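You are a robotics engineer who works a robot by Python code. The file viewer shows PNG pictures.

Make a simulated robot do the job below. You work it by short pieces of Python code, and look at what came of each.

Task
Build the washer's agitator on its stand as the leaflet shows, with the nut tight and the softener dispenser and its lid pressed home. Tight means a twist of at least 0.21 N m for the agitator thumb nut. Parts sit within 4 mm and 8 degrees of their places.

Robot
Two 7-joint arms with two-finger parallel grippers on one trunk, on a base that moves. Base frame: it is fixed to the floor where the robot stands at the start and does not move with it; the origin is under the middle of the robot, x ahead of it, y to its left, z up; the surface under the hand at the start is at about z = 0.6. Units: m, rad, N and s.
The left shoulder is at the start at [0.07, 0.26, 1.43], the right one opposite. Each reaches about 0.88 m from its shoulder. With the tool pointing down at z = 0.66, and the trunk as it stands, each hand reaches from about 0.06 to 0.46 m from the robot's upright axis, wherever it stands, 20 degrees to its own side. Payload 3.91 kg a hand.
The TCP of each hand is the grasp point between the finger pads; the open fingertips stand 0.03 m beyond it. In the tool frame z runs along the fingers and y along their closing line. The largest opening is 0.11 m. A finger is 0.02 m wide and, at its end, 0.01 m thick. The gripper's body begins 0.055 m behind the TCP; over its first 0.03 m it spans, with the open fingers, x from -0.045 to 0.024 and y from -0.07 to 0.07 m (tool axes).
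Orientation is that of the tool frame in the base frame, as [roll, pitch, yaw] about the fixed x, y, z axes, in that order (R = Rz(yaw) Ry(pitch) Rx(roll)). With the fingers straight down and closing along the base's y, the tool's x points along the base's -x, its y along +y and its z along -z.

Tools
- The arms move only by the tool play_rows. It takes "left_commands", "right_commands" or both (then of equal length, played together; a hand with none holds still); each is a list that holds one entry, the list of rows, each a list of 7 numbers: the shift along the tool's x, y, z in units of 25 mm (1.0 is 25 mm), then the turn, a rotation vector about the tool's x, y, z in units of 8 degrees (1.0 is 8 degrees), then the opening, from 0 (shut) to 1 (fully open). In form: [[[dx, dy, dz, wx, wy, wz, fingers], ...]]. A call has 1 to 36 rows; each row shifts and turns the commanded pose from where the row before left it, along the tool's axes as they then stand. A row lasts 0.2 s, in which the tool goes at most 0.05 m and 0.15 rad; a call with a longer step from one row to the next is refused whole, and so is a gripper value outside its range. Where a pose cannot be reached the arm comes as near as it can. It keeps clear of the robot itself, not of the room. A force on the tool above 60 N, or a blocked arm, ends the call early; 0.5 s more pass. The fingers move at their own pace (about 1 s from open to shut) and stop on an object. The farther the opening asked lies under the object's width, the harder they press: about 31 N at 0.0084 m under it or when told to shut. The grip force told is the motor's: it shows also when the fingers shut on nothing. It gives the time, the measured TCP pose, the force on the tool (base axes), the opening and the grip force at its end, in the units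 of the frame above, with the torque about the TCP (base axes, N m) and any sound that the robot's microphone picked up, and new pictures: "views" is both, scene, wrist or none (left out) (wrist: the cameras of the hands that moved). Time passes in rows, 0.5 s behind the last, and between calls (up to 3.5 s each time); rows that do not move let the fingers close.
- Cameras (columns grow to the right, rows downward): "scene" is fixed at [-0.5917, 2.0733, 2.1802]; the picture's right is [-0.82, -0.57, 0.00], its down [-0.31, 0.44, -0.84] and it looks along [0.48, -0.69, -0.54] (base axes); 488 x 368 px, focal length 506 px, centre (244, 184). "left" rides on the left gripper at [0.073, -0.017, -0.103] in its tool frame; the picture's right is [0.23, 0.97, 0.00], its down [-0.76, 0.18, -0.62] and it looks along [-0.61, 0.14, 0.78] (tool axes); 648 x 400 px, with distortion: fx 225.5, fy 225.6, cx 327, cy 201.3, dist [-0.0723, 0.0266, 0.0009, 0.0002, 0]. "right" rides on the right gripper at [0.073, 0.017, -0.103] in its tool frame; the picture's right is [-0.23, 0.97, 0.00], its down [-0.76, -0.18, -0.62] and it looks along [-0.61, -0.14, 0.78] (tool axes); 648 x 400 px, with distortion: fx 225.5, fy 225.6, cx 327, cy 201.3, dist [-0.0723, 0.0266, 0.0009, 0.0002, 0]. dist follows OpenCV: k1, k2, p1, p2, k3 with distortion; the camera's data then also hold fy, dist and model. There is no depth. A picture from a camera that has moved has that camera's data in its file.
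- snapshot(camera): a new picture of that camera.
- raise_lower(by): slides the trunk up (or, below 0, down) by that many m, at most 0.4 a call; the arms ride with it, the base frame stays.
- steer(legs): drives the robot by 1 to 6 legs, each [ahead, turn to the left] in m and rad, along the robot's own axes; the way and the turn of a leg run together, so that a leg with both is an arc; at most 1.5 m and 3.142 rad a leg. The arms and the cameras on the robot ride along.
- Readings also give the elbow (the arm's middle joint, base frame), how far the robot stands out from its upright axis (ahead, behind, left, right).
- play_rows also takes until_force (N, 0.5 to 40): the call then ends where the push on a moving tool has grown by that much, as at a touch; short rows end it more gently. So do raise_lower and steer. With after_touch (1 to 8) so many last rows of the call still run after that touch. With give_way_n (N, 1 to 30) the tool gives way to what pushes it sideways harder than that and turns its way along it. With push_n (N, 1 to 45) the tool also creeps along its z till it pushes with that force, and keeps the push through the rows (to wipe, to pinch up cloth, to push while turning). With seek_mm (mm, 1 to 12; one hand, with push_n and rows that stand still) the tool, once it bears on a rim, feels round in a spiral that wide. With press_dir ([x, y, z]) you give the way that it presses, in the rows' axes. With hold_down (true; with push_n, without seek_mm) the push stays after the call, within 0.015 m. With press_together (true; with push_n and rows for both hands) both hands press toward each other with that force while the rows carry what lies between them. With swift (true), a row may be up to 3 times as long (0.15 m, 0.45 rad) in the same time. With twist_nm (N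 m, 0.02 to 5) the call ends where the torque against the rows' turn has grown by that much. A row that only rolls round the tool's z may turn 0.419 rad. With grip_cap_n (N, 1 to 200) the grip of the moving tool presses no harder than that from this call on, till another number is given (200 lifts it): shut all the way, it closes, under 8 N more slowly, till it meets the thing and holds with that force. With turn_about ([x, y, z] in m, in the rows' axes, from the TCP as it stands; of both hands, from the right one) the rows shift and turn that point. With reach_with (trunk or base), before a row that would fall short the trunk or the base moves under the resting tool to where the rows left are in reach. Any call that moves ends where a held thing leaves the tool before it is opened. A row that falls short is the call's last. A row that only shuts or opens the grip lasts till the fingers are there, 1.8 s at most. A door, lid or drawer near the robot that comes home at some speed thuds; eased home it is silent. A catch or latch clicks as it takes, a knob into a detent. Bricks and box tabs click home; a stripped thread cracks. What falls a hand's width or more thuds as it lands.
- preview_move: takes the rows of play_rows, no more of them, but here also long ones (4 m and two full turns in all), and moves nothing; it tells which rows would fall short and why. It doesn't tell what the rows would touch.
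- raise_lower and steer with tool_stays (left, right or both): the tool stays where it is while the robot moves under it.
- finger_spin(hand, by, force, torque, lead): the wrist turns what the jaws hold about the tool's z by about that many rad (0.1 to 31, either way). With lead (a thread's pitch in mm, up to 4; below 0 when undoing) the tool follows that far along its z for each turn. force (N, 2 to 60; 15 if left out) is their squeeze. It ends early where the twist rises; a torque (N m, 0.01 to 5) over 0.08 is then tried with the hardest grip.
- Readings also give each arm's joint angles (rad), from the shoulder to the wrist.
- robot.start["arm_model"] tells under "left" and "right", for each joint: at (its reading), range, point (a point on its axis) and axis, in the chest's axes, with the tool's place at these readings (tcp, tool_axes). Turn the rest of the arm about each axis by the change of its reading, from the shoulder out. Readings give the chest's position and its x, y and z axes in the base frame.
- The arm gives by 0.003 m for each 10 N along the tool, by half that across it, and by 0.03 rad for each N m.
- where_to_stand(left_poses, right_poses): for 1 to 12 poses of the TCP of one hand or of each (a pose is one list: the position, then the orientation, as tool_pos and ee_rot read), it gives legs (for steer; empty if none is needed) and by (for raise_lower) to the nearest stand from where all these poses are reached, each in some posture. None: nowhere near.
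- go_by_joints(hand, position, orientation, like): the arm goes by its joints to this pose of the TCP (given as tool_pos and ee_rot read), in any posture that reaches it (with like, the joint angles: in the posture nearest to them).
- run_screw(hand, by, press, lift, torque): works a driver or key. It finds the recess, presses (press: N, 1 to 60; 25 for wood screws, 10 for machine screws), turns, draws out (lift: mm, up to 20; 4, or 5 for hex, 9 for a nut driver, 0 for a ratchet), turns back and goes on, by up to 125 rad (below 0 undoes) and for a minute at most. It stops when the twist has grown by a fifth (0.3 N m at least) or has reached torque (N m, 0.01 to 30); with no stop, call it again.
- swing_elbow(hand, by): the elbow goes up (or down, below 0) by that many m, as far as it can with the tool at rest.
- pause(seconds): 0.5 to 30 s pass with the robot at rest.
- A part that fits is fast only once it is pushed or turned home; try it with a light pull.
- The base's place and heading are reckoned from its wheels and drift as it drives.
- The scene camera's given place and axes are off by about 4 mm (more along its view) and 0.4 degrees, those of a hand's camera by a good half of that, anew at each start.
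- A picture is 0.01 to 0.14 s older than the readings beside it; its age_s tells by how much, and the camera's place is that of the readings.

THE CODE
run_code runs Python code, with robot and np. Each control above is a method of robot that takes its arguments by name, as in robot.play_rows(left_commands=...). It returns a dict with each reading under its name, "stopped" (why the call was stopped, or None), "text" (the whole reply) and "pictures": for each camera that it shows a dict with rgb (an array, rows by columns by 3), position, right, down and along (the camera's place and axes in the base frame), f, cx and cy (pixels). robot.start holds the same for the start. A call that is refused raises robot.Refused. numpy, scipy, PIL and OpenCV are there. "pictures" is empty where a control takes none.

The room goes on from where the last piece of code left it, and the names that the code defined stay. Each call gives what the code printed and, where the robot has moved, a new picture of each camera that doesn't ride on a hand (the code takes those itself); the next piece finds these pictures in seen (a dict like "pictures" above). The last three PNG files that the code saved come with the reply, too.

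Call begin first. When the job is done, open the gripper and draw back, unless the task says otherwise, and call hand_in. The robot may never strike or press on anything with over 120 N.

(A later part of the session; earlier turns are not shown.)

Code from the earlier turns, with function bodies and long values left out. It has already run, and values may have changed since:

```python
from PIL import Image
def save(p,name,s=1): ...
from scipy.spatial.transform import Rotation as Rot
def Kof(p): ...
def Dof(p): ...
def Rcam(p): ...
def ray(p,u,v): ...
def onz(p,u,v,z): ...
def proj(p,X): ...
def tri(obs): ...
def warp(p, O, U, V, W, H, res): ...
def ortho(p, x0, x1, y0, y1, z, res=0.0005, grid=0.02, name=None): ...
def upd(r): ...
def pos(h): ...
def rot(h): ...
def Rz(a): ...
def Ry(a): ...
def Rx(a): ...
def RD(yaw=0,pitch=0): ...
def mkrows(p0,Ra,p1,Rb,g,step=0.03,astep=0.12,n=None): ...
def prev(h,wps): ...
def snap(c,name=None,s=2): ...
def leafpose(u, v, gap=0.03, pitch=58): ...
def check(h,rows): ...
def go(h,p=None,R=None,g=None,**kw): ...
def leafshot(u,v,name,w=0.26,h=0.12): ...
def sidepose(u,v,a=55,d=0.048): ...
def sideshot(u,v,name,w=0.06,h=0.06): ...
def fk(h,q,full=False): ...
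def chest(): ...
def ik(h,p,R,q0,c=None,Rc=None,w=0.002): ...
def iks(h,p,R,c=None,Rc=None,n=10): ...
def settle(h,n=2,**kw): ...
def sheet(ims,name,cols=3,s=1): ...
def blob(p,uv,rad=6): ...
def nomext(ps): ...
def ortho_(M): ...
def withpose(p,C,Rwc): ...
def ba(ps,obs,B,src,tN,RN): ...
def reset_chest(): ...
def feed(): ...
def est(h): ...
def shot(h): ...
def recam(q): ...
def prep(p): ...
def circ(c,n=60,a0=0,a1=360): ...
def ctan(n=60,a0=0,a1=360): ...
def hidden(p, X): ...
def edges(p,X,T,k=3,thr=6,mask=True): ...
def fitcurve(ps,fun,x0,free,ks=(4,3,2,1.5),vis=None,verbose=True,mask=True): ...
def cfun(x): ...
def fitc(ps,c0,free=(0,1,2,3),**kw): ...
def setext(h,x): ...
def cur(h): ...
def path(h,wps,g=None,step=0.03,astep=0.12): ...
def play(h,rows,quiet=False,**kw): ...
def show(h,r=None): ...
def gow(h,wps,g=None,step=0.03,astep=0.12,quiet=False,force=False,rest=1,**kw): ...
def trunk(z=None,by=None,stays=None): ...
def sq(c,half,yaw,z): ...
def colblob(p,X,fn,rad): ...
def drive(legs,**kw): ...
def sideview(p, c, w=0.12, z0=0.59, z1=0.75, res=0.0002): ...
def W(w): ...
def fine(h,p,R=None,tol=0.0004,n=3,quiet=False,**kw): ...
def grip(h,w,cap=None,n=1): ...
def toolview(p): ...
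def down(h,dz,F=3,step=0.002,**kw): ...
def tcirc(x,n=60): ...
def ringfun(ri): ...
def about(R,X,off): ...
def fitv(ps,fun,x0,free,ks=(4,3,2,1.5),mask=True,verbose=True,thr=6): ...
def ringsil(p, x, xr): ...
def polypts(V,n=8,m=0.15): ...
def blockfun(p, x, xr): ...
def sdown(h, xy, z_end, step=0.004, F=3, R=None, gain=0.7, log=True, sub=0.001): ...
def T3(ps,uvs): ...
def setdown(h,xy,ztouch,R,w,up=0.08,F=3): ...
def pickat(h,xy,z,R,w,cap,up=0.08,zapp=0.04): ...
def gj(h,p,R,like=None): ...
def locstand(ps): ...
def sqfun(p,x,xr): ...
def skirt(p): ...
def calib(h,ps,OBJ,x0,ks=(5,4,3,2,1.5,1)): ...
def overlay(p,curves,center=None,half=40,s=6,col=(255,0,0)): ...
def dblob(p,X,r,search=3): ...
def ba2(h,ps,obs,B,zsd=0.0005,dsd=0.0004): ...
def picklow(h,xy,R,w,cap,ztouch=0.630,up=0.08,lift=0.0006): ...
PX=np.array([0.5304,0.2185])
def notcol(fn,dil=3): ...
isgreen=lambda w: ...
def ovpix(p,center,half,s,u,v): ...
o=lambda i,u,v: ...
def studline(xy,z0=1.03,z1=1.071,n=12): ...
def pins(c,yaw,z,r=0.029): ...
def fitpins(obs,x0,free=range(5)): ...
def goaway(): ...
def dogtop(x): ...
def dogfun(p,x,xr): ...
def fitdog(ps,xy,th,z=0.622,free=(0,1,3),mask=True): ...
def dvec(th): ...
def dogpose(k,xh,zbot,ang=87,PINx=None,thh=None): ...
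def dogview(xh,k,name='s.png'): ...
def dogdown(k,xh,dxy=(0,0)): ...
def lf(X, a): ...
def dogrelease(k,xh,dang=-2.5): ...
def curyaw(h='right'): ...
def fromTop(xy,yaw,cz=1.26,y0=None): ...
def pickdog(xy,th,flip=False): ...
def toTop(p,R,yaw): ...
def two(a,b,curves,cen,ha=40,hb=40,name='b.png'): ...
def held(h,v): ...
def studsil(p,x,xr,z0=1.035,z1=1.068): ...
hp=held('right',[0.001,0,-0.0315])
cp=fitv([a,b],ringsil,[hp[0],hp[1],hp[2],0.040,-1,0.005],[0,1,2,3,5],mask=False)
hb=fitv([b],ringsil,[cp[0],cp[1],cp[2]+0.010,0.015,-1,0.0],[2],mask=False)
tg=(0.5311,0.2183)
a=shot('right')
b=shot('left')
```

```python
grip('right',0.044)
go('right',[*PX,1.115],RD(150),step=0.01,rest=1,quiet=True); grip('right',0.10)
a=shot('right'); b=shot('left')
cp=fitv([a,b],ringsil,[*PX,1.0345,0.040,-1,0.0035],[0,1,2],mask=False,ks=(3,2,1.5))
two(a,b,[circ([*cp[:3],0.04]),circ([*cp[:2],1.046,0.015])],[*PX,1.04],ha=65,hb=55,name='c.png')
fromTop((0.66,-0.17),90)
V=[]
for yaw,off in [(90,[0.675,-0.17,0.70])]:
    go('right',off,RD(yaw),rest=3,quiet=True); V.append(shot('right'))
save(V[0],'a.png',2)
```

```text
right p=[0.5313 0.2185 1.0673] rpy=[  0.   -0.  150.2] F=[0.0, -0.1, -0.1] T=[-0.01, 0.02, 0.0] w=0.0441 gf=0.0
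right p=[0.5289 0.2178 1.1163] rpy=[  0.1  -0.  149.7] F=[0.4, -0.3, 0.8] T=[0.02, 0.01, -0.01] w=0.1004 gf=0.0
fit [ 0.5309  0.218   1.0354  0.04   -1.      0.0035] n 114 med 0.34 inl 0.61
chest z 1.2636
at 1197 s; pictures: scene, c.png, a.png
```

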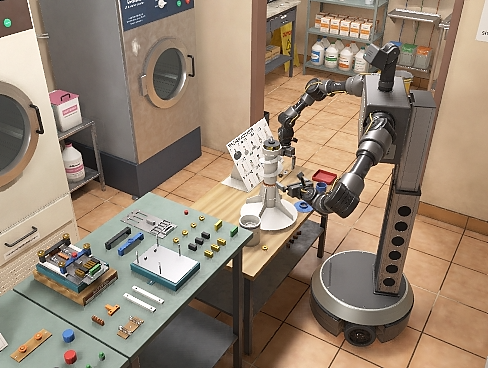

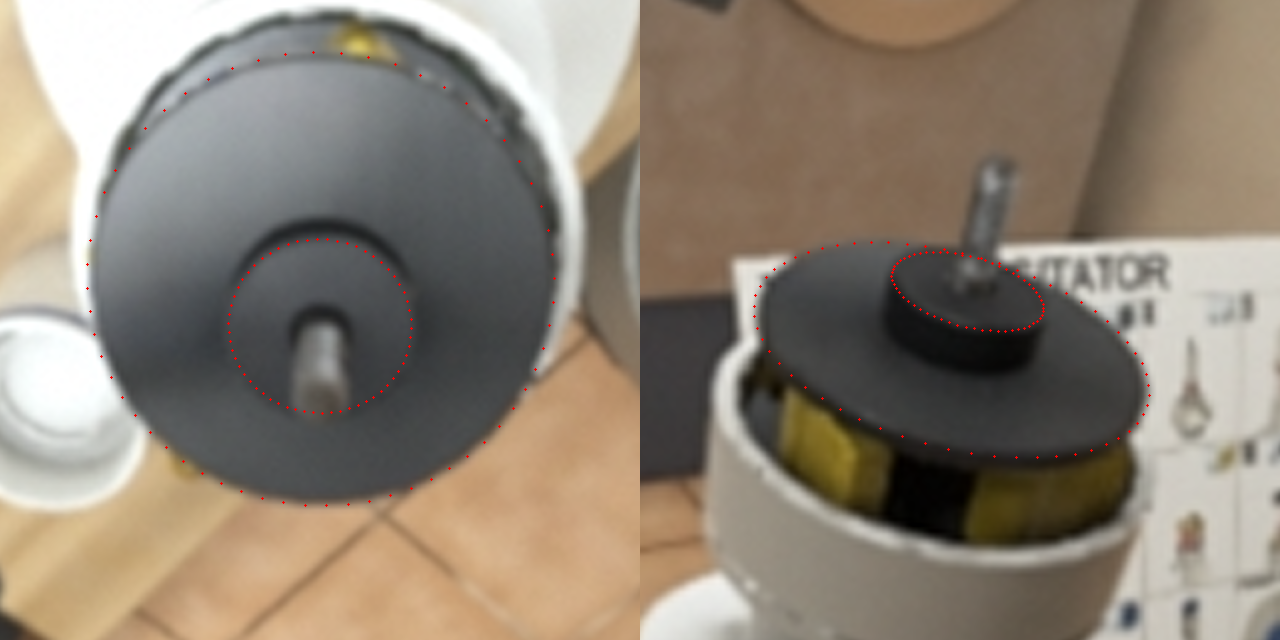

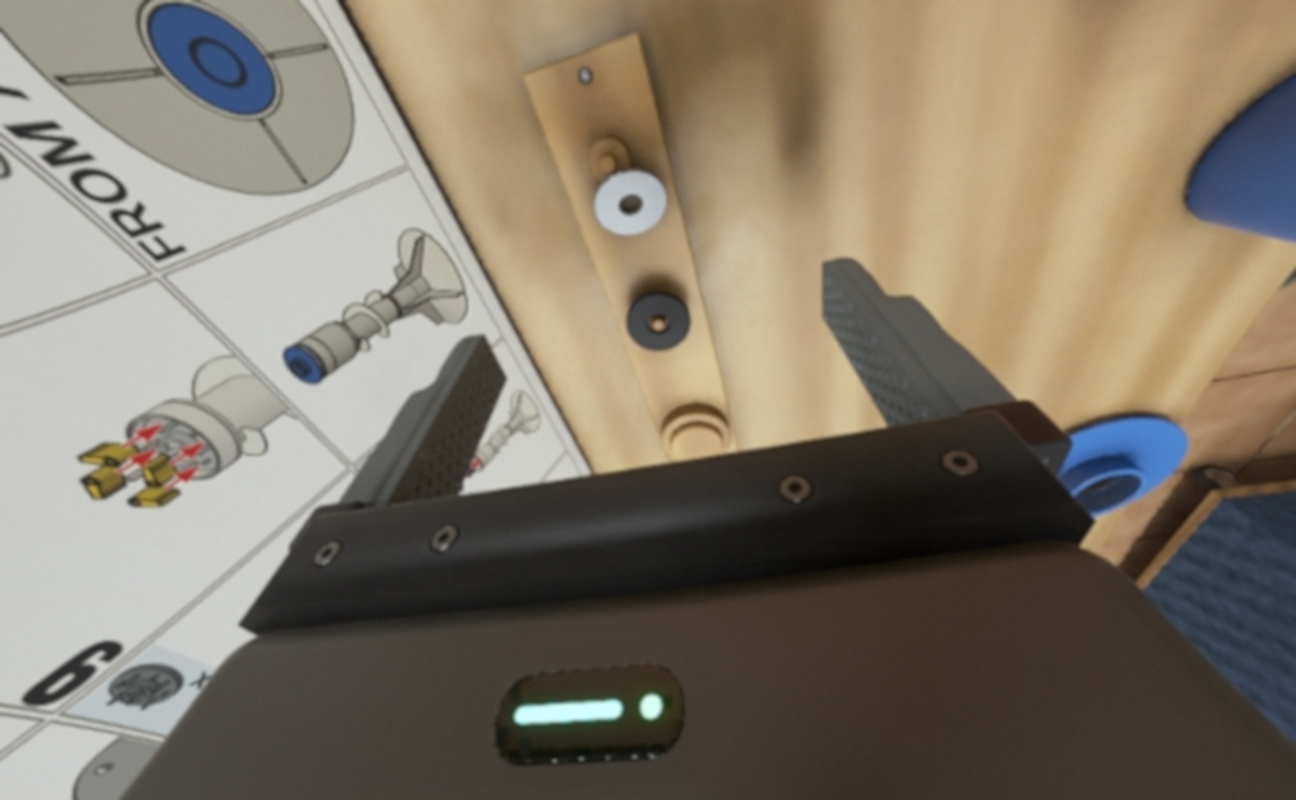

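```python
V=[]
for yaw,off in [(90,[0.675,-0.20,0.68]),(90,[0.675,-0.145,0.68]),(35,[0.665,-0.175,0.68]),(140,[0.675,-0.18,0.68])]:
    go('right',off,RD(yaw),rest=3,quiet=True); V.append(shot('right'))
go('right',[0.675,-0.17,0.69],RD(90),quiet=True)
rw=fitv(V,ringsil,[0.676,-0.143,0.618,0.0145,-1,0.003],[0,1,2,3,5])
ims=[overlay(p,[ringsil(p,rw,rw)[0]],center=[0.676,-0.143,0.617],half=35,s=4.6) for p in V]+[overlay(p,[circ([0.675,-0.198,0.61,0.0])],center=[0.676,-0.204,0.612],half=35,s=4.6) for p in V]
sheet(ims,'b.png',cols=4)
```

```text
fit [ 0.6787 -0.143   0.6197  0.0148 -1.      0.0036] n 228 med 0.11 inl 0.96
at 1207 s; pictures: scene, b.png
```

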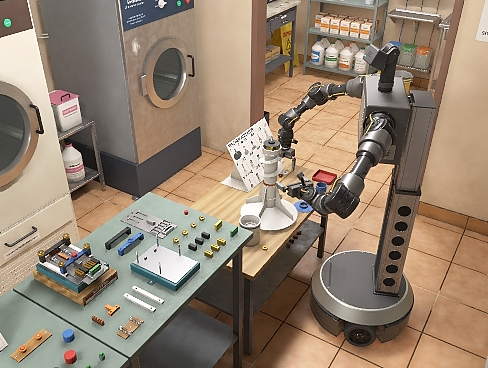

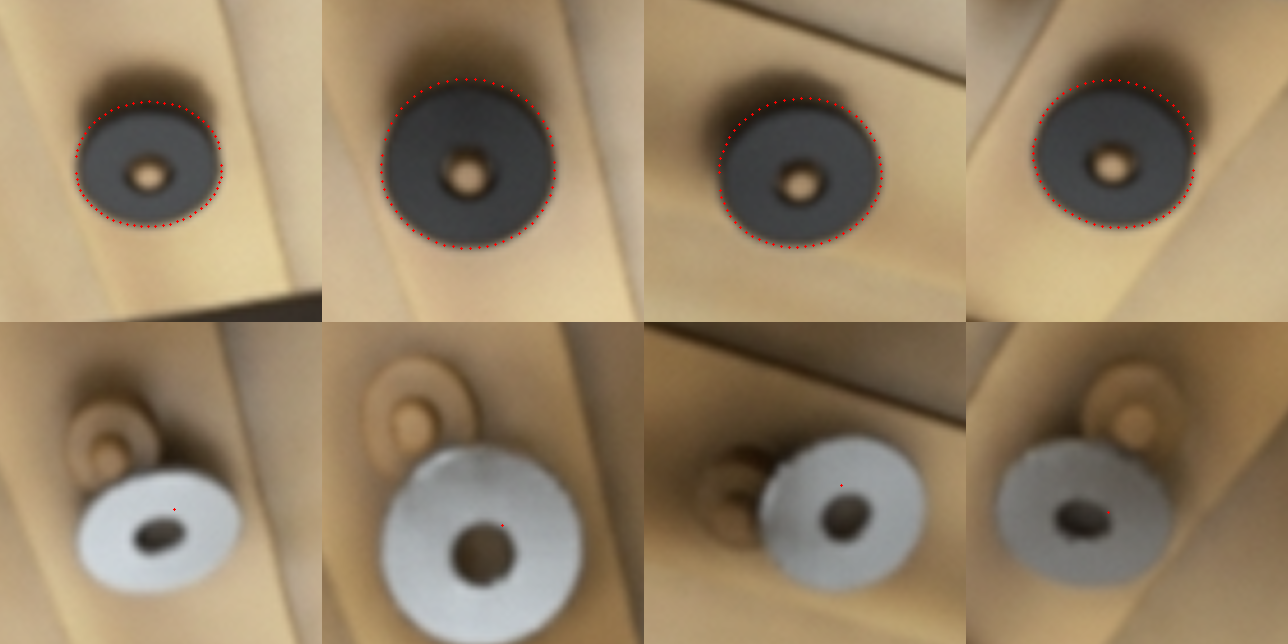

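```python
def px(i,u,v,cen=[0.676,-0.204,0.612],half=35,s=4.6):
    u0,v0=proj(V[i],cen)[0]-half
    return (V[i],u0+(u-322*i)/s,v0+(v-322)/s)
X,e=tri([px(0,160,535),px(1,483,553),px(2,846,518),px(3,1083,519)]); print('hole',X,e)
Xp,e=tri([px(0,107,460),px(1,412,428),px(3,1134,427)]); print('pegtop',Xp,e)
sw=fitcurve(V,ringfun(0.0047),[X[0],X[1],X[2],0.015,-0.35,0.0],[0,1,2,3,4,5],ks=(6,4,3,2,1.5))
n=Rot.from_rotvec([sw[4],sw[5],0]).as_matrix()[:,2]; print('normal',n,'tilt',np.degrees(np.arccos(n[2])),'az',np.degrees(np.arctan2(n[1],n[0])))
pg=fitc(V,[Xp[0],Xp[1],0.616,0.009],free=(0,1,2,3),vis=lambda p,X,x: X[:,1]<x[1]+0.002)
ims=[overlay(p,[ringfun(0.0047)(sw)[0],circ(pg)],center=[0.678,-0.204,0.614],half=35,s=9) for p in V]
sheet(ims,'b.png',cols=2)
```

```text
hole [ 0.6784 -0.1955  0.6142] [0.0002, 0.0001, 0.0002, 0.0001]
pegtop [ 0.6827 -0.2129  0.6202] [0.0002, 0.0001, 0.0002]
fit [ 0.6784 -0.1953  0.6143  0.0146 -0.3895 -0.0917] n 480 med 0.2 inl 0.82
normal [-0.0892  0.3792  0.921 ] tilt 22.924320227149206 az 103.24351627675739
fit [ 0.6824 -0.213   0.6145  0.0075] n 98 med 0.09 inl 0.93
at 1207 s; pictures: b.png
```

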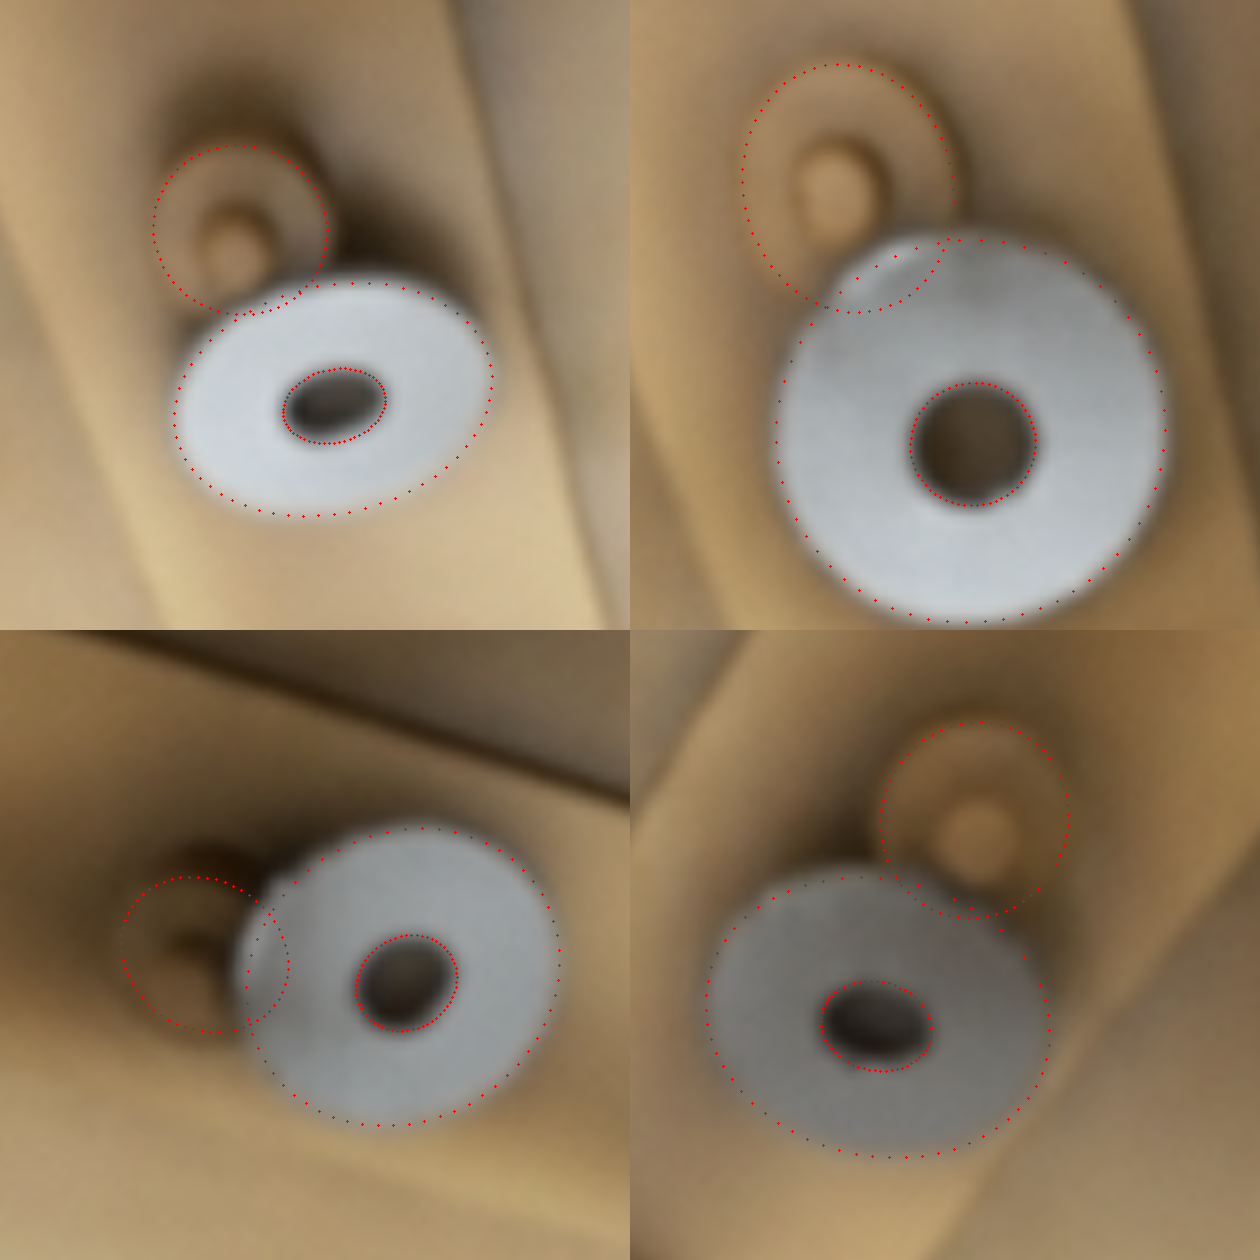

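```python
SW=sw.copy(); SWn=n.copy()
go('right',[0.6787,-0.143,0.69],RD(90),quiet=True); grip('right',0.042)
zg=pickat('right',(0.6787,-0.143),0.6435,RD(90),0.042,20,up=0)
go('right',cur('right')[0]+[0,0,0.012],None,step=0.003,quiet=True)
go('right',cur('right')[0]+[0,0,0.05],None,step=0.012)
a=shot('right'); t=toolview(a); zt=0.6197-zg; print(zg,zt)
c=fitcurve([t],ringfun(0.0047),[0,0,zt,0.0142,0,0],[0,1,3,4,5])
Image.fromarray(overlay(t,[ringfun(0.0047)(c)[0]],half=45,s=8)).save('b.png')
```

```text
right p=[ 0.6799 -0.1424  0.6889] rpy=[ 0.1  0.  89.8] F=[-0.2, -0.1, -0.3] T=[-0.01, 0.0, 0.01] w=0.0420 gf=0.0
right p=[ 0.6789 -0.1436  0.6441] rpy=[ 0.1  0.2 89.8] F=[0.6, 0.4, 0.6] T=[0.01, 0.01, -0.01] w=0.0420 gf=0.0
right p=[ 0.6788 -0.1433  0.6436] rpy=[ 0.3  0.1 89.8] F=[-0.8, 0.0, 0.8] T=[0.03, 0.01, 0.01] w=0.0291 gf=18.0
right p=[ 0.6781 -0.1433  0.7058] rpy=[ 0.3  0.1 89.7] F=[0.6, 0.1, -0.7] T=[-0.01, -0.03, 0.0] w=0.0290 gf=17.7
0.643612867920488 -0.023912867920487968
fit [-0.0003  0.0002 -0.0239  0.0154  0.002   0.0379] n 91 med 0.11 inl 0.73
at 1221 s; pictures: scene, b.png
```

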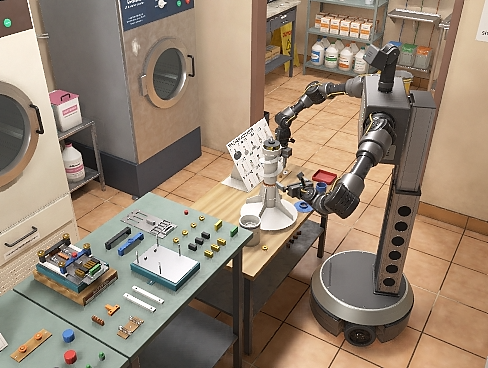

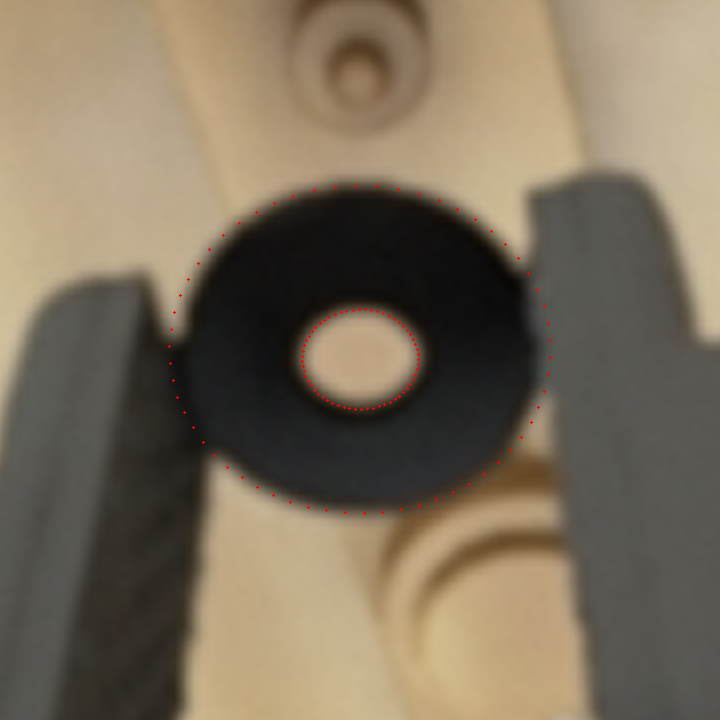

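```python
toTop(PX,RD(150),150)
fine('right',[*PX,1.110],RD(150),tol=0.0005)
a=shot('right'); b=shot('left')
hp=held('right',[0.0003,0,zt]); print(hp)
rw=fitv([a,b],ringsil,[hp[0],hp[1],hp[2],0.0145,0.005,0.003],[0,1,2,4,5],mask=False,ks=(3,2,1.5))
cp=fitv([a,b],ringsil,[*PX,1.035,0.040,-1,0.0035],[0,1,2],mask=False,ks=(3,2,1.5))
two(a,b,[ringsil(a,rw,rw)[0]*[1,1,1],studline(PX,1.046)],[*PX,1.075])
```

```text
chest z 1.3977
right p=[0.5314 0.2182 1.1107] rpy=[ -0.4  -0.1 149.8] F=[0.1, 0.6, 0.5] T=[-0.02, 0.02, -0.01] w=0.0290 gf=17.6
[0.5312 0.2185 1.0868]
fit [0.5309 0.2185 1.0863 0.0145 0.0047 0.0027] n 198 med 0.16 inl 0.82
fit [ 0.5308  0.2182  1.0359  0.04   -1.      0.0035] n 100 med 0.35 inl 0.62
at 1233 s; pictures: scene, b.png
```

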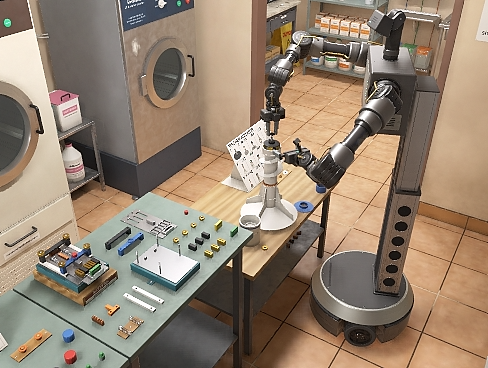

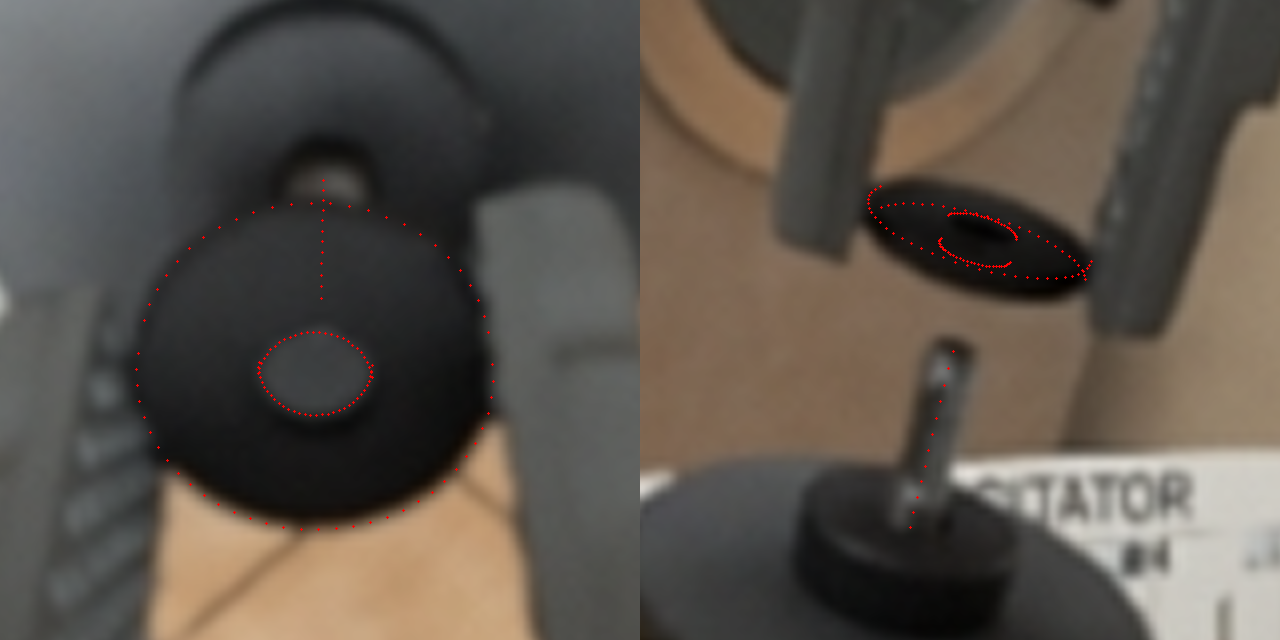

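```python
tg=(0.5308,0.2181)
fine('right',[*tg,1.1015],RD(150),tol=0.0004)
r=sdown('right',tg,1.092,step=0.0015,F=1.8,R=RD(150),sub=0.0006)
a=shot('right'); b=shot('left'); two(a,b,[studline(PX,1.046)],[*PX,1.065])
```

```text
right p=[0.5313 0.218  1.1012] rpy=[  0.4   0.2 149.8] F=[0.4, 0.2, -0.1] T=[-0.02, 0.02, 0.0] w=0.0290 gf=17.6
[  -0.3   -0.6 1099.8] [  -0.9   -0.4 1099.1] [   0.8    0.8 1098.6] [   0.5    0.5 1095.7] [   0.3   -1.4 1095.4] [  -0.8   -0.4 1093.3] [  -0.5    0.6 1092.2] 
right p=[0.5303 0.2187 1.0922] rpy=[ -0.    0.3 149.8] F=[-0.7, 0.2, 0.4] T=[-0.02, 0.01, 0.01] w=0.0290 gf=17.6
at 1243 s; pictures: scene, b.png
```

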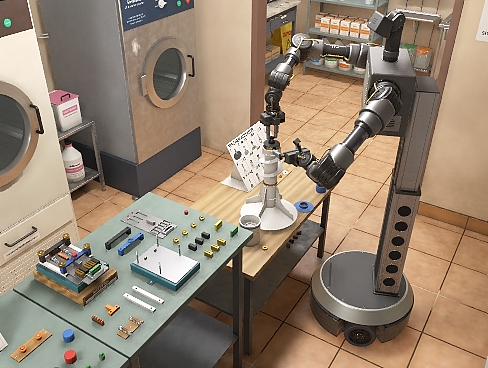

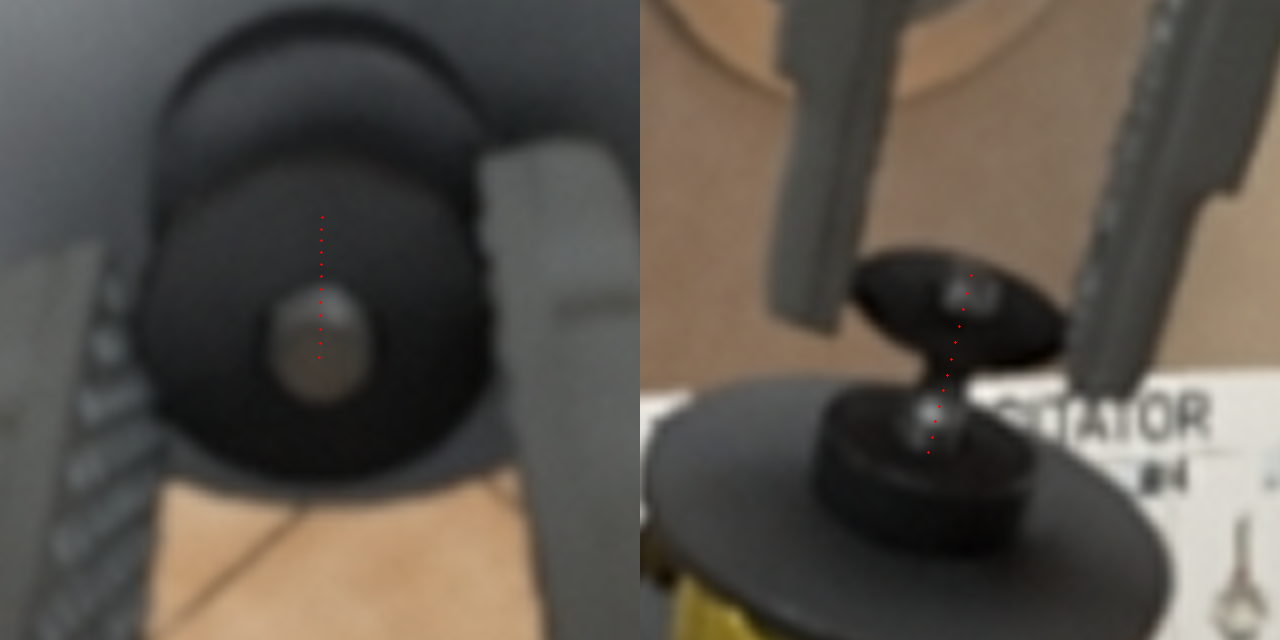

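```python
r=sdown('right',tg,1.0772,step=0.003,F=2.5,R=RD(150),sub=0.001)
grip('right',0.040)
go('right',[*PX,1.112],RD(150),step=0.01,rest=1,quiet=True); grip('right',0.09)
a=shot('right'); b=shot('left')
two(a,b,[circ([*PX,1.049,0.0145])],[*PX,1.055],ha=40,hb=35)
```

```text
[   0.9    0.1 1090. ] [   0.3   -0.7 1086.7] [  -0.8    0.2 1083.4] [  -0.4    0.4 1081.1] right p=[0.5316 0.2174 1.0791] rpy=[ -0.1  -0.1 149.8] F=[0.1, 0.3, 1.3] T=[-0.03, 0.04, -0.03] w=0.0290 gf=18.1 STOP:stopped in row 4 (right hand): the force on the tool changed by as much as was asked; the commanded pose now lies on the row's line, as far along as the tool got | stopped in row 4 (right hand): the force on the tool changed by as much as was asked; the commanded pose now lies on the row's line, as far along as the tool got
[   0.8   -0.7 1079.1] 
right p=[0.5316 0.2174 1.0791] rpy=[ -0.1  -0.1 149.8] F=[0.1, 0.3, 1.3] T=[-0.03, 0.04, -0.03] w=0.0290 gf=18.1
right p=[0.5312 0.2176 1.078 ] rpy=[ -0.1  -0.1 149.8] F=[-0.6, 0.2, 0.7] T=[-0.01, -0.02, -0.01] w=0.0402 gf=0.1
right p=[0.5293 0.2191 1.1111] rpy=[  0.2   0.3 150.3] F=[-0.2, -0.2, -0.5] T=[0.01, 0.0, -0.01] w=0.0902 gf=0.2
at 1252 s; pictures: scene, b.png
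```

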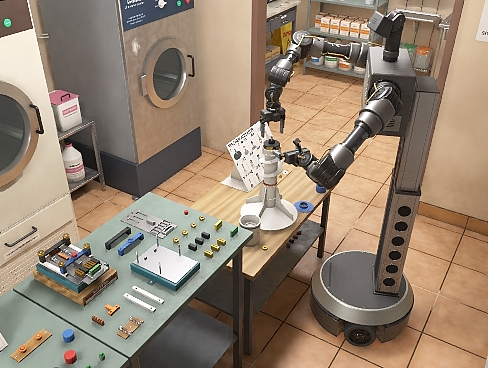

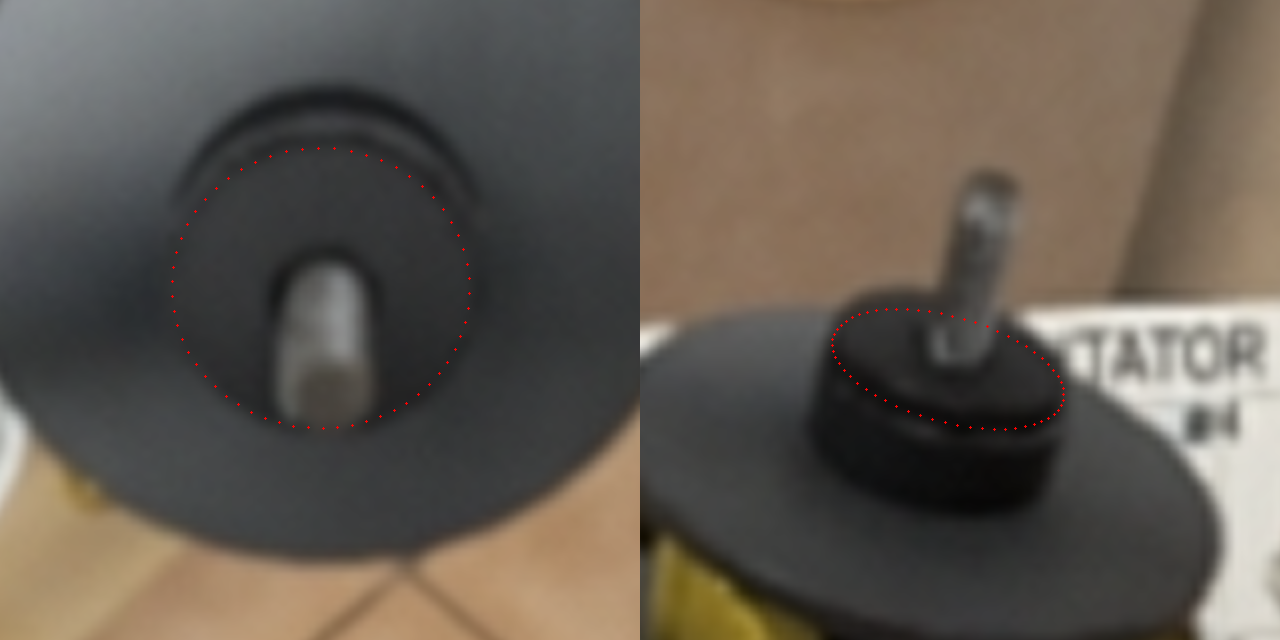

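```python
fromTop((0.66,-0.17),103)
Rs=RD(103.2,-22.9); print(Rs[:,2],-SWn)
mid=SW[:3]-SWn*0.0012
def sp_(back,shift=0.002): return mid+SWn*(0.027+back)+Rs[:,0]*shift
print(Rs[:,0],sp_(0))
grip('right',0.042)
go('right',sp_(0.03),Rs,rest=3)
a=shot('right')
sw2=fitcurve([a],ringfun(0.0047),SW,[0,1],ks=(3,2,1.5))
Image.fromarray(overlay(a,[ringfun(0.0047)(sw2)[0]],half=60,s=6)).save('b.png')
print(check('right',path('right',[(sp_(0),Rs)],None,0.01,0.1)))
```

```text
chest z 1.2602
[ 0.0889 -0.3788 -0.9212] [ 0.0892 -0.3792 -0.921 ]
[ 0.2104 -0.8968  0.3891] [ 0.6765 -0.1873  0.6389]
right p=[ 0.658  -0.1689  0.7288] rpy=[  0.2  -0.1 103.1] F=[0.0, -0.8, 0.1] T=[-0.01, -0.03, 0.02] w=0.0441 gf=0.1
right p=[ 0.6751 -0.1784  0.6677] rpy=[ -0.1  23.1 102.9] F=[-0.2, -0.2, 0.2] T=[-0.02, 0.0, -0.01] w=0.0419 gf=0.0
fit [ 0.6783 -0.1956  0.6143  0.0146 -0.3895 -0.0917] n 120 med 0.11 inl 0.94
(True, 'every row is in reach')
at 1266 s; pictures: scene, b.png
```

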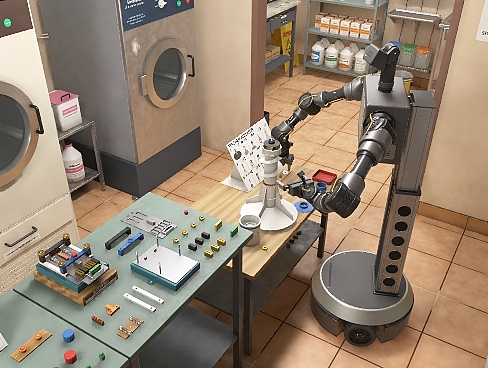

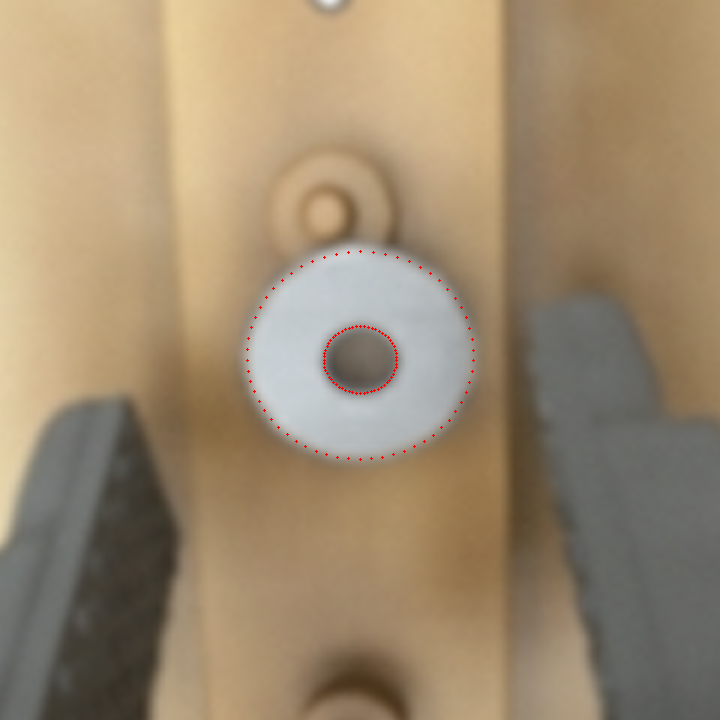

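```python
mid=sw2[:3]-SWn*0.0012
fine('right',sp_(0.012),Rs,tol=0.0006,step=0.006)
r=go('right',sp_(0.002),Rs,step=0.002,until_force=3,rest=0)
if not r['stopped']:
    fine('right',sp_(0.0),Rs,tol=0.0005)
a=shot('right')
Image.fromarray(overlay(a,[ringfun(0.0047)(sw2)[0]],half=60,s=6)).save('b.png')
print(Rs.T@(est('right')[0]-sp_(0)))
```

```text
right p=[ 0.6758 -0.1829  0.6503] rpy=[ -0.1  23.1 103. ] F=[-0.5, -0.4, -0.4] T=[0.03, -0.01, -0.01] w=0.0419 gf=0.0
right p=[ 0.6774 -0.1885  0.6413] rpy=[ -0.1  23.  102.9] F=[-0.7, 0.0, 0.1] T=[-0.03, 0.01, 0.01] w=0.0419 gf=0.1
right p=[ 0.6762 -0.188   0.6391] rpy=[  0.1  22.7 103.5] F=[0.3, 0.1, 0.1] T=[0.0, -0.01, -0.03] w=0.0419 gf=0.1
[ 0.0003  0.0004 -0.0001]
at 1270 s; pictures: scene, b.png
```

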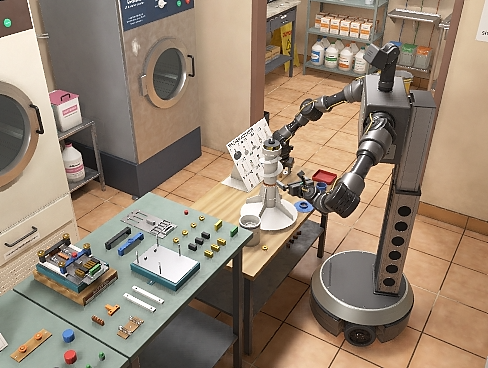

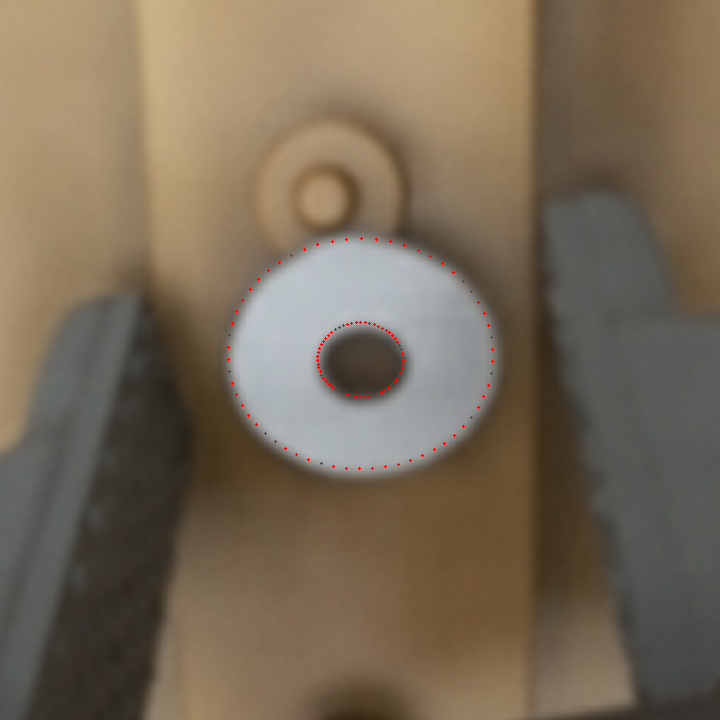

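```python
grip('right',0.032); grip('right',0,cap=20)
a0=shot('right')
go('right',cur('right')[0]+SWn*0.012,None,step=0.003)
go('right',cur('right')[0]+SWn*0.04,None,step=0.012,quiet=True)
go('right',[0.665,-0.17,0.71],RD(103),rest=2)
a=shot('right'); t=toolview(a); zt=-0.0258
c=fitcurve([t],ringfun(0.0047),[-0.002,0,zt,0.0146,0,0],[0,1,3,4,5])
sheet([overlay(toolview(a0),[ringfun(0.0047)(c)[0]],half=40,s=8),overlay(t,[ringfun(0.0047)(c)[0]],half=40,s=8)],'b.png',cols=2)
```

```text
right p=[ 0.6762 -0.1872  0.6389] rpy=[  0.1  22.6 103.5] F=[-0.1, -0.5, -0.1] T=[0.0, 0.03, -0.01] w=0.0316 gf=0.0
right p=[ 0.677  -0.1875  0.6398] rpy=[  0.1  22.7 103.5] F=[0.1, -0.9, 0.0] T=[-0.01, -0.01, 0.0] w=0.0286 gf=17.9
right p=[ 0.675  -0.1829  0.6497] rpy=[  0.1  22.6 103.5] F=[-0.1, 0.7, -0.1] T=[0.0, -0.01, -0.01] w=0.0286 gf=18.0
right p=[ 0.6652 -0.1703  0.7096] rpy=[ -0.1   0.  103.2] F=[0.9, 0.0, -0.6] T=[0.02, 0.01, 0.01] w=0.0286 gf=17.9
fit [ 0.0012  0.0009 -0.0258  0.0153 -0.1449 -0.102 ] n 73 med 0.19 inl 0.77
at 1276 s; pictures: scene, b.png
```

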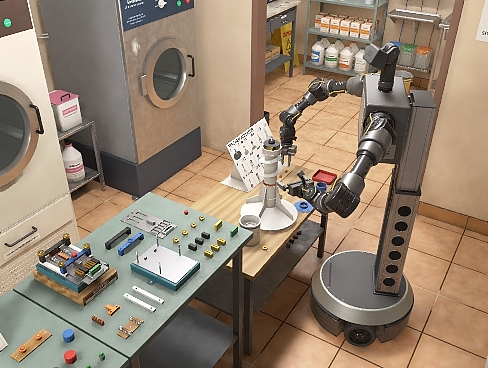

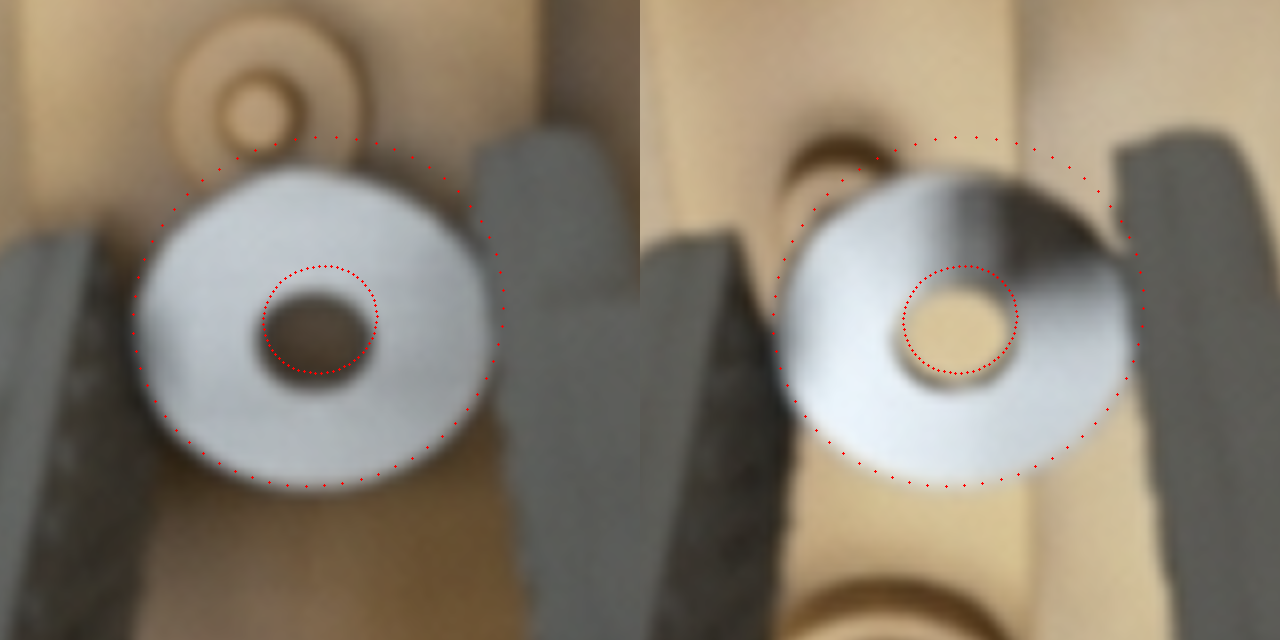

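```python
c=fitcurve([toolview(a0)],ringfun(0.0047),[0.003,0,zt,0.0148,0,0],[0,1,3,4,5])
toTop(PX,RD(150),150)
R=RD(150); off=Rz(150)@np.array([c[0],c[1],0])
fine('right',[PX[0]-off[0],PX[1]-off[1],1.110],R,tol=0.0005)
a=shot('right'); b=shot('left')
hp=held('right',[c[0],c[1],zt]); print(hp)
rw=fitcurve([a,b],ringfun(0.0047),[*hp,0.0148,0,0],[0,1,2,4,5],mask=False,ks=(3,2,1.5))
two(a,b,[ringfun(0.0047)(rw)[0],studline(PX,1.051)],[*PX,1.075])
```

```text
fit [ 0.0031 -0.0001 -0.0258  0.0148 -0.0067 -0.0022] n 96 med 0.06 inl 0.96
chest z 1.4
right p=[0.5335 0.2167 1.11  ] rpy=[ -0.2   0.1 149.7] F=[1.2, -0.4, 0.1] T=[-0.02, -0.04, 0.06] w=0.0286 gf=18.7
[0.5309 0.2183 1.0842]
fit [0.5315 0.2176 1.0841 0.0148 0.0076 0.0336] n 201 med 0.41 inl 0.55
at 1287 s; pictures: scene, b.png
```

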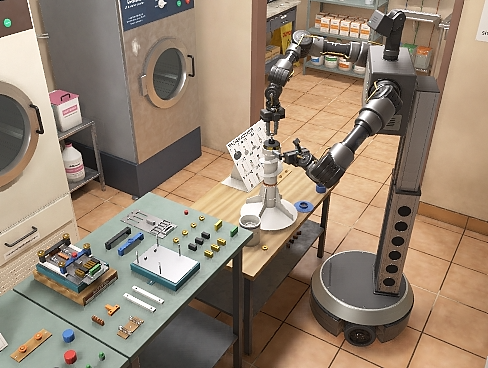

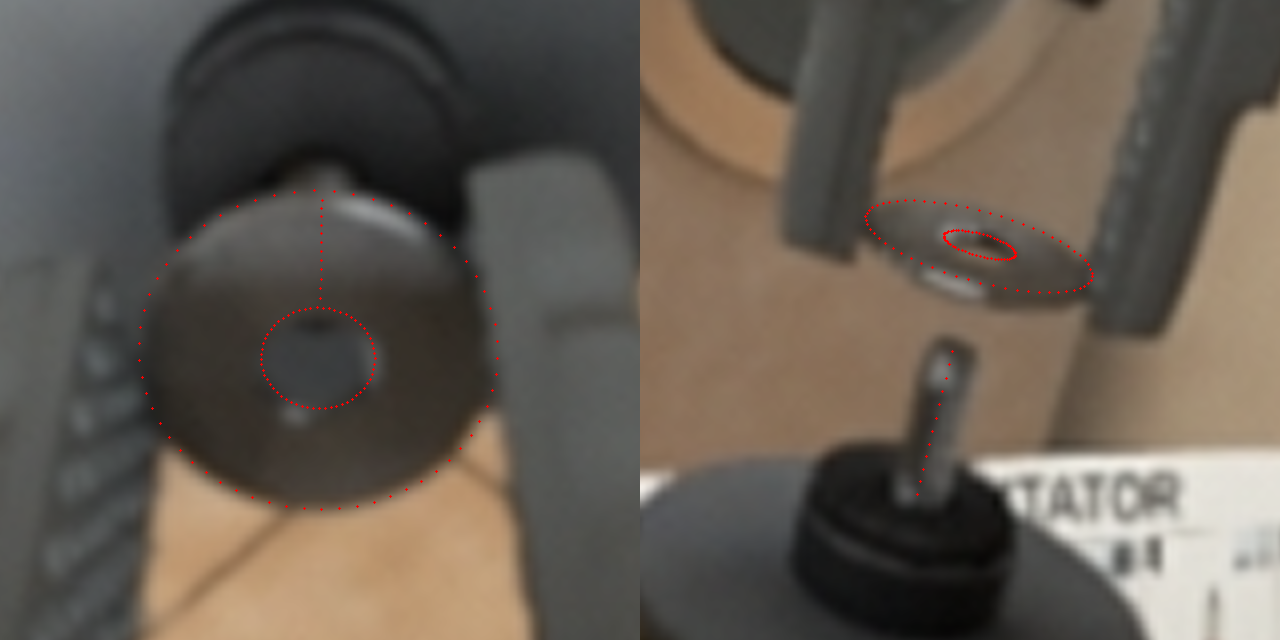

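```python
rw=fitv([a,b],ringsil,[hp[0],hp[1],hp[2],0.0146,-1,0.0022],[0,1,2],mask=False,ks=(2.5,2,1.5))
o=0.5*(rw[:2]+hp[:2])-est('right')[0][:2]; tg=np.array([0.5304,0.2185])-o; print(o,tg)
fine('right',[*tg,1.1025],RD(150),tol=0.0004)
r=sdown('right',tg,1.093,step=0.0015,F=1.8,R=RD(150),sub=0.0006)
a=shot('right'); b=shot('left'); two(a,b,[studline(PX,1.051)],[*PX,1.065])
```

```text
fit [ 0.5312  0.2181  1.0842  0.0146 -1.      0.0022] n 115 med 0.23 inl 0.7
[-0.0024  0.0016] [0.5328 0.2169]
right p=[0.5335 0.2178 1.1029] rpy=[ -0.2   0.1 149.7] F=[0.8, -0.9, -0.7] T=[0.0, 0.02, 0.01] w=0.0286 gf=18.1
[   0.5    0.1 1100.9] [  -1.1   -0.8 1100.1] [   0.2   -0.2 1098.3] [  -0.3    1.2 1097.1] [   0.6    0.3 1095.7] [   0.1   -0.4 1093.8] [   0.1    0.6 1091.9] 
right p=[0.5329 0.2176 1.0919] rpy=[  0.3   0.2 149.9] F=[0.2, 0.8, 0.0] T=[-0.01, -0.01, 0.01] w=0.0286 gf=18.5
at 1296 s; pictures: scene, b.png
```

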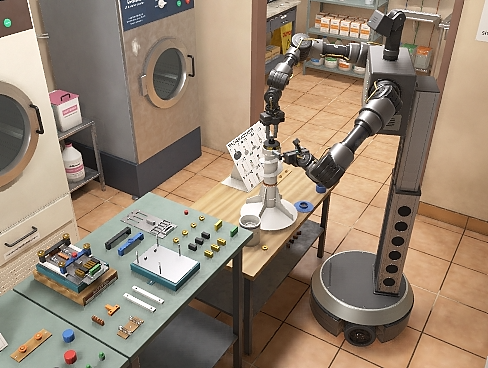

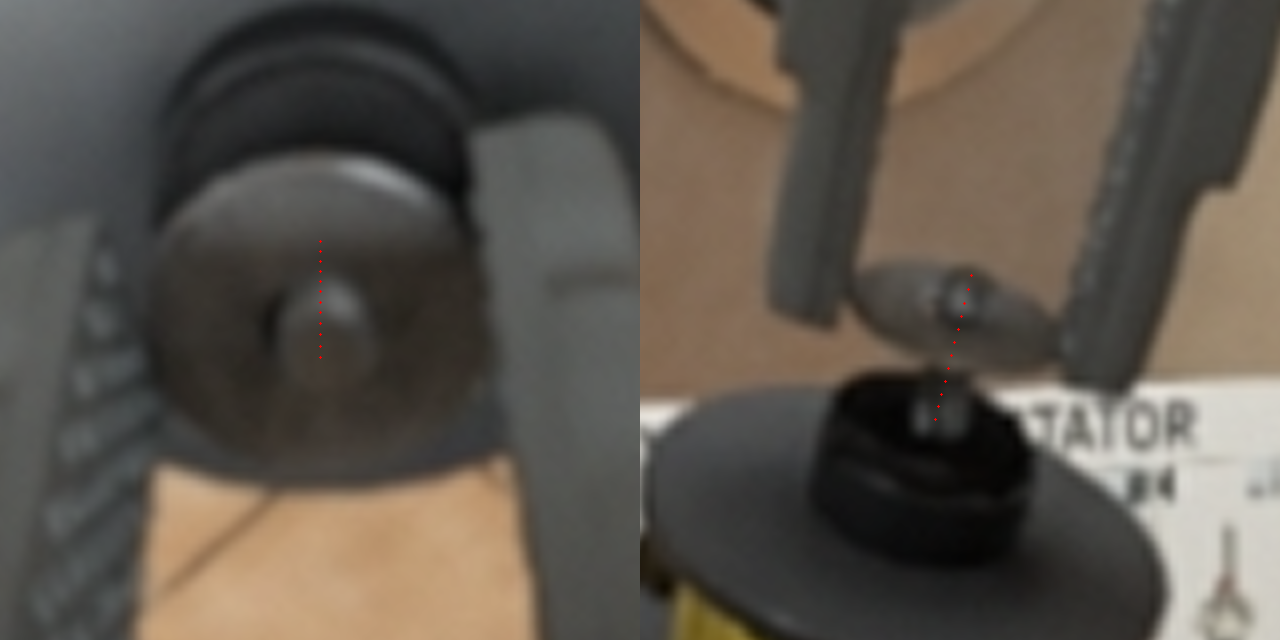

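```python
r=sdown('right',tg,1.0825,step=0.003,F=2.5,R=RD(150),sub=0.001)
grip('right',0.040)
go('right',[*PX,1.112],RD(150),step=0.01,rest=1,quiet=True); grip('right',0.09)
a=shot('right'); b=shot('left')
ww=fitc([a,b],[*PX,1.053,0.0146],free=(0,1,2),ks=(3,2,1.5),mask=False)
two(a,b,[circ(ww)],[*PX,1.055],ha=40,hb=35)
```

```text
[  -0.5    0.1 1089.2] [   0.1   -0.7 1086.3] [  -0.4    0.1 1083.3] [   0.1   -0.2 1081.9] 
right p=[0.5329 0.2167 1.0819] rpy=[  0.2   0.1 149.9] F=[0.2, 0.3, 0.3] T=[0.03, 0.03, 0.0] w=0.0286 gf=18.3
right p=[0.5334 0.2168 1.0821] rpy=[ -0.   -0.3 149.9] F=[0.8, -0.2, 0.0] T=[0.04, 0.01, 0.0] w=0.0399 gf=0.0
right p=[0.5304 0.2186 1.1123] rpy=[  0.3   0.2 149.9] F=[-0.4, -0.1, 0.0] T=[-0.02, 0.02, 0.0] w=0.0900 gf=0.0
fit [0.5307 0.218  1.0523 0.0146] n 110 med 0.36 inl 0.65
at 1303 s; pictures: scene, b.png
```

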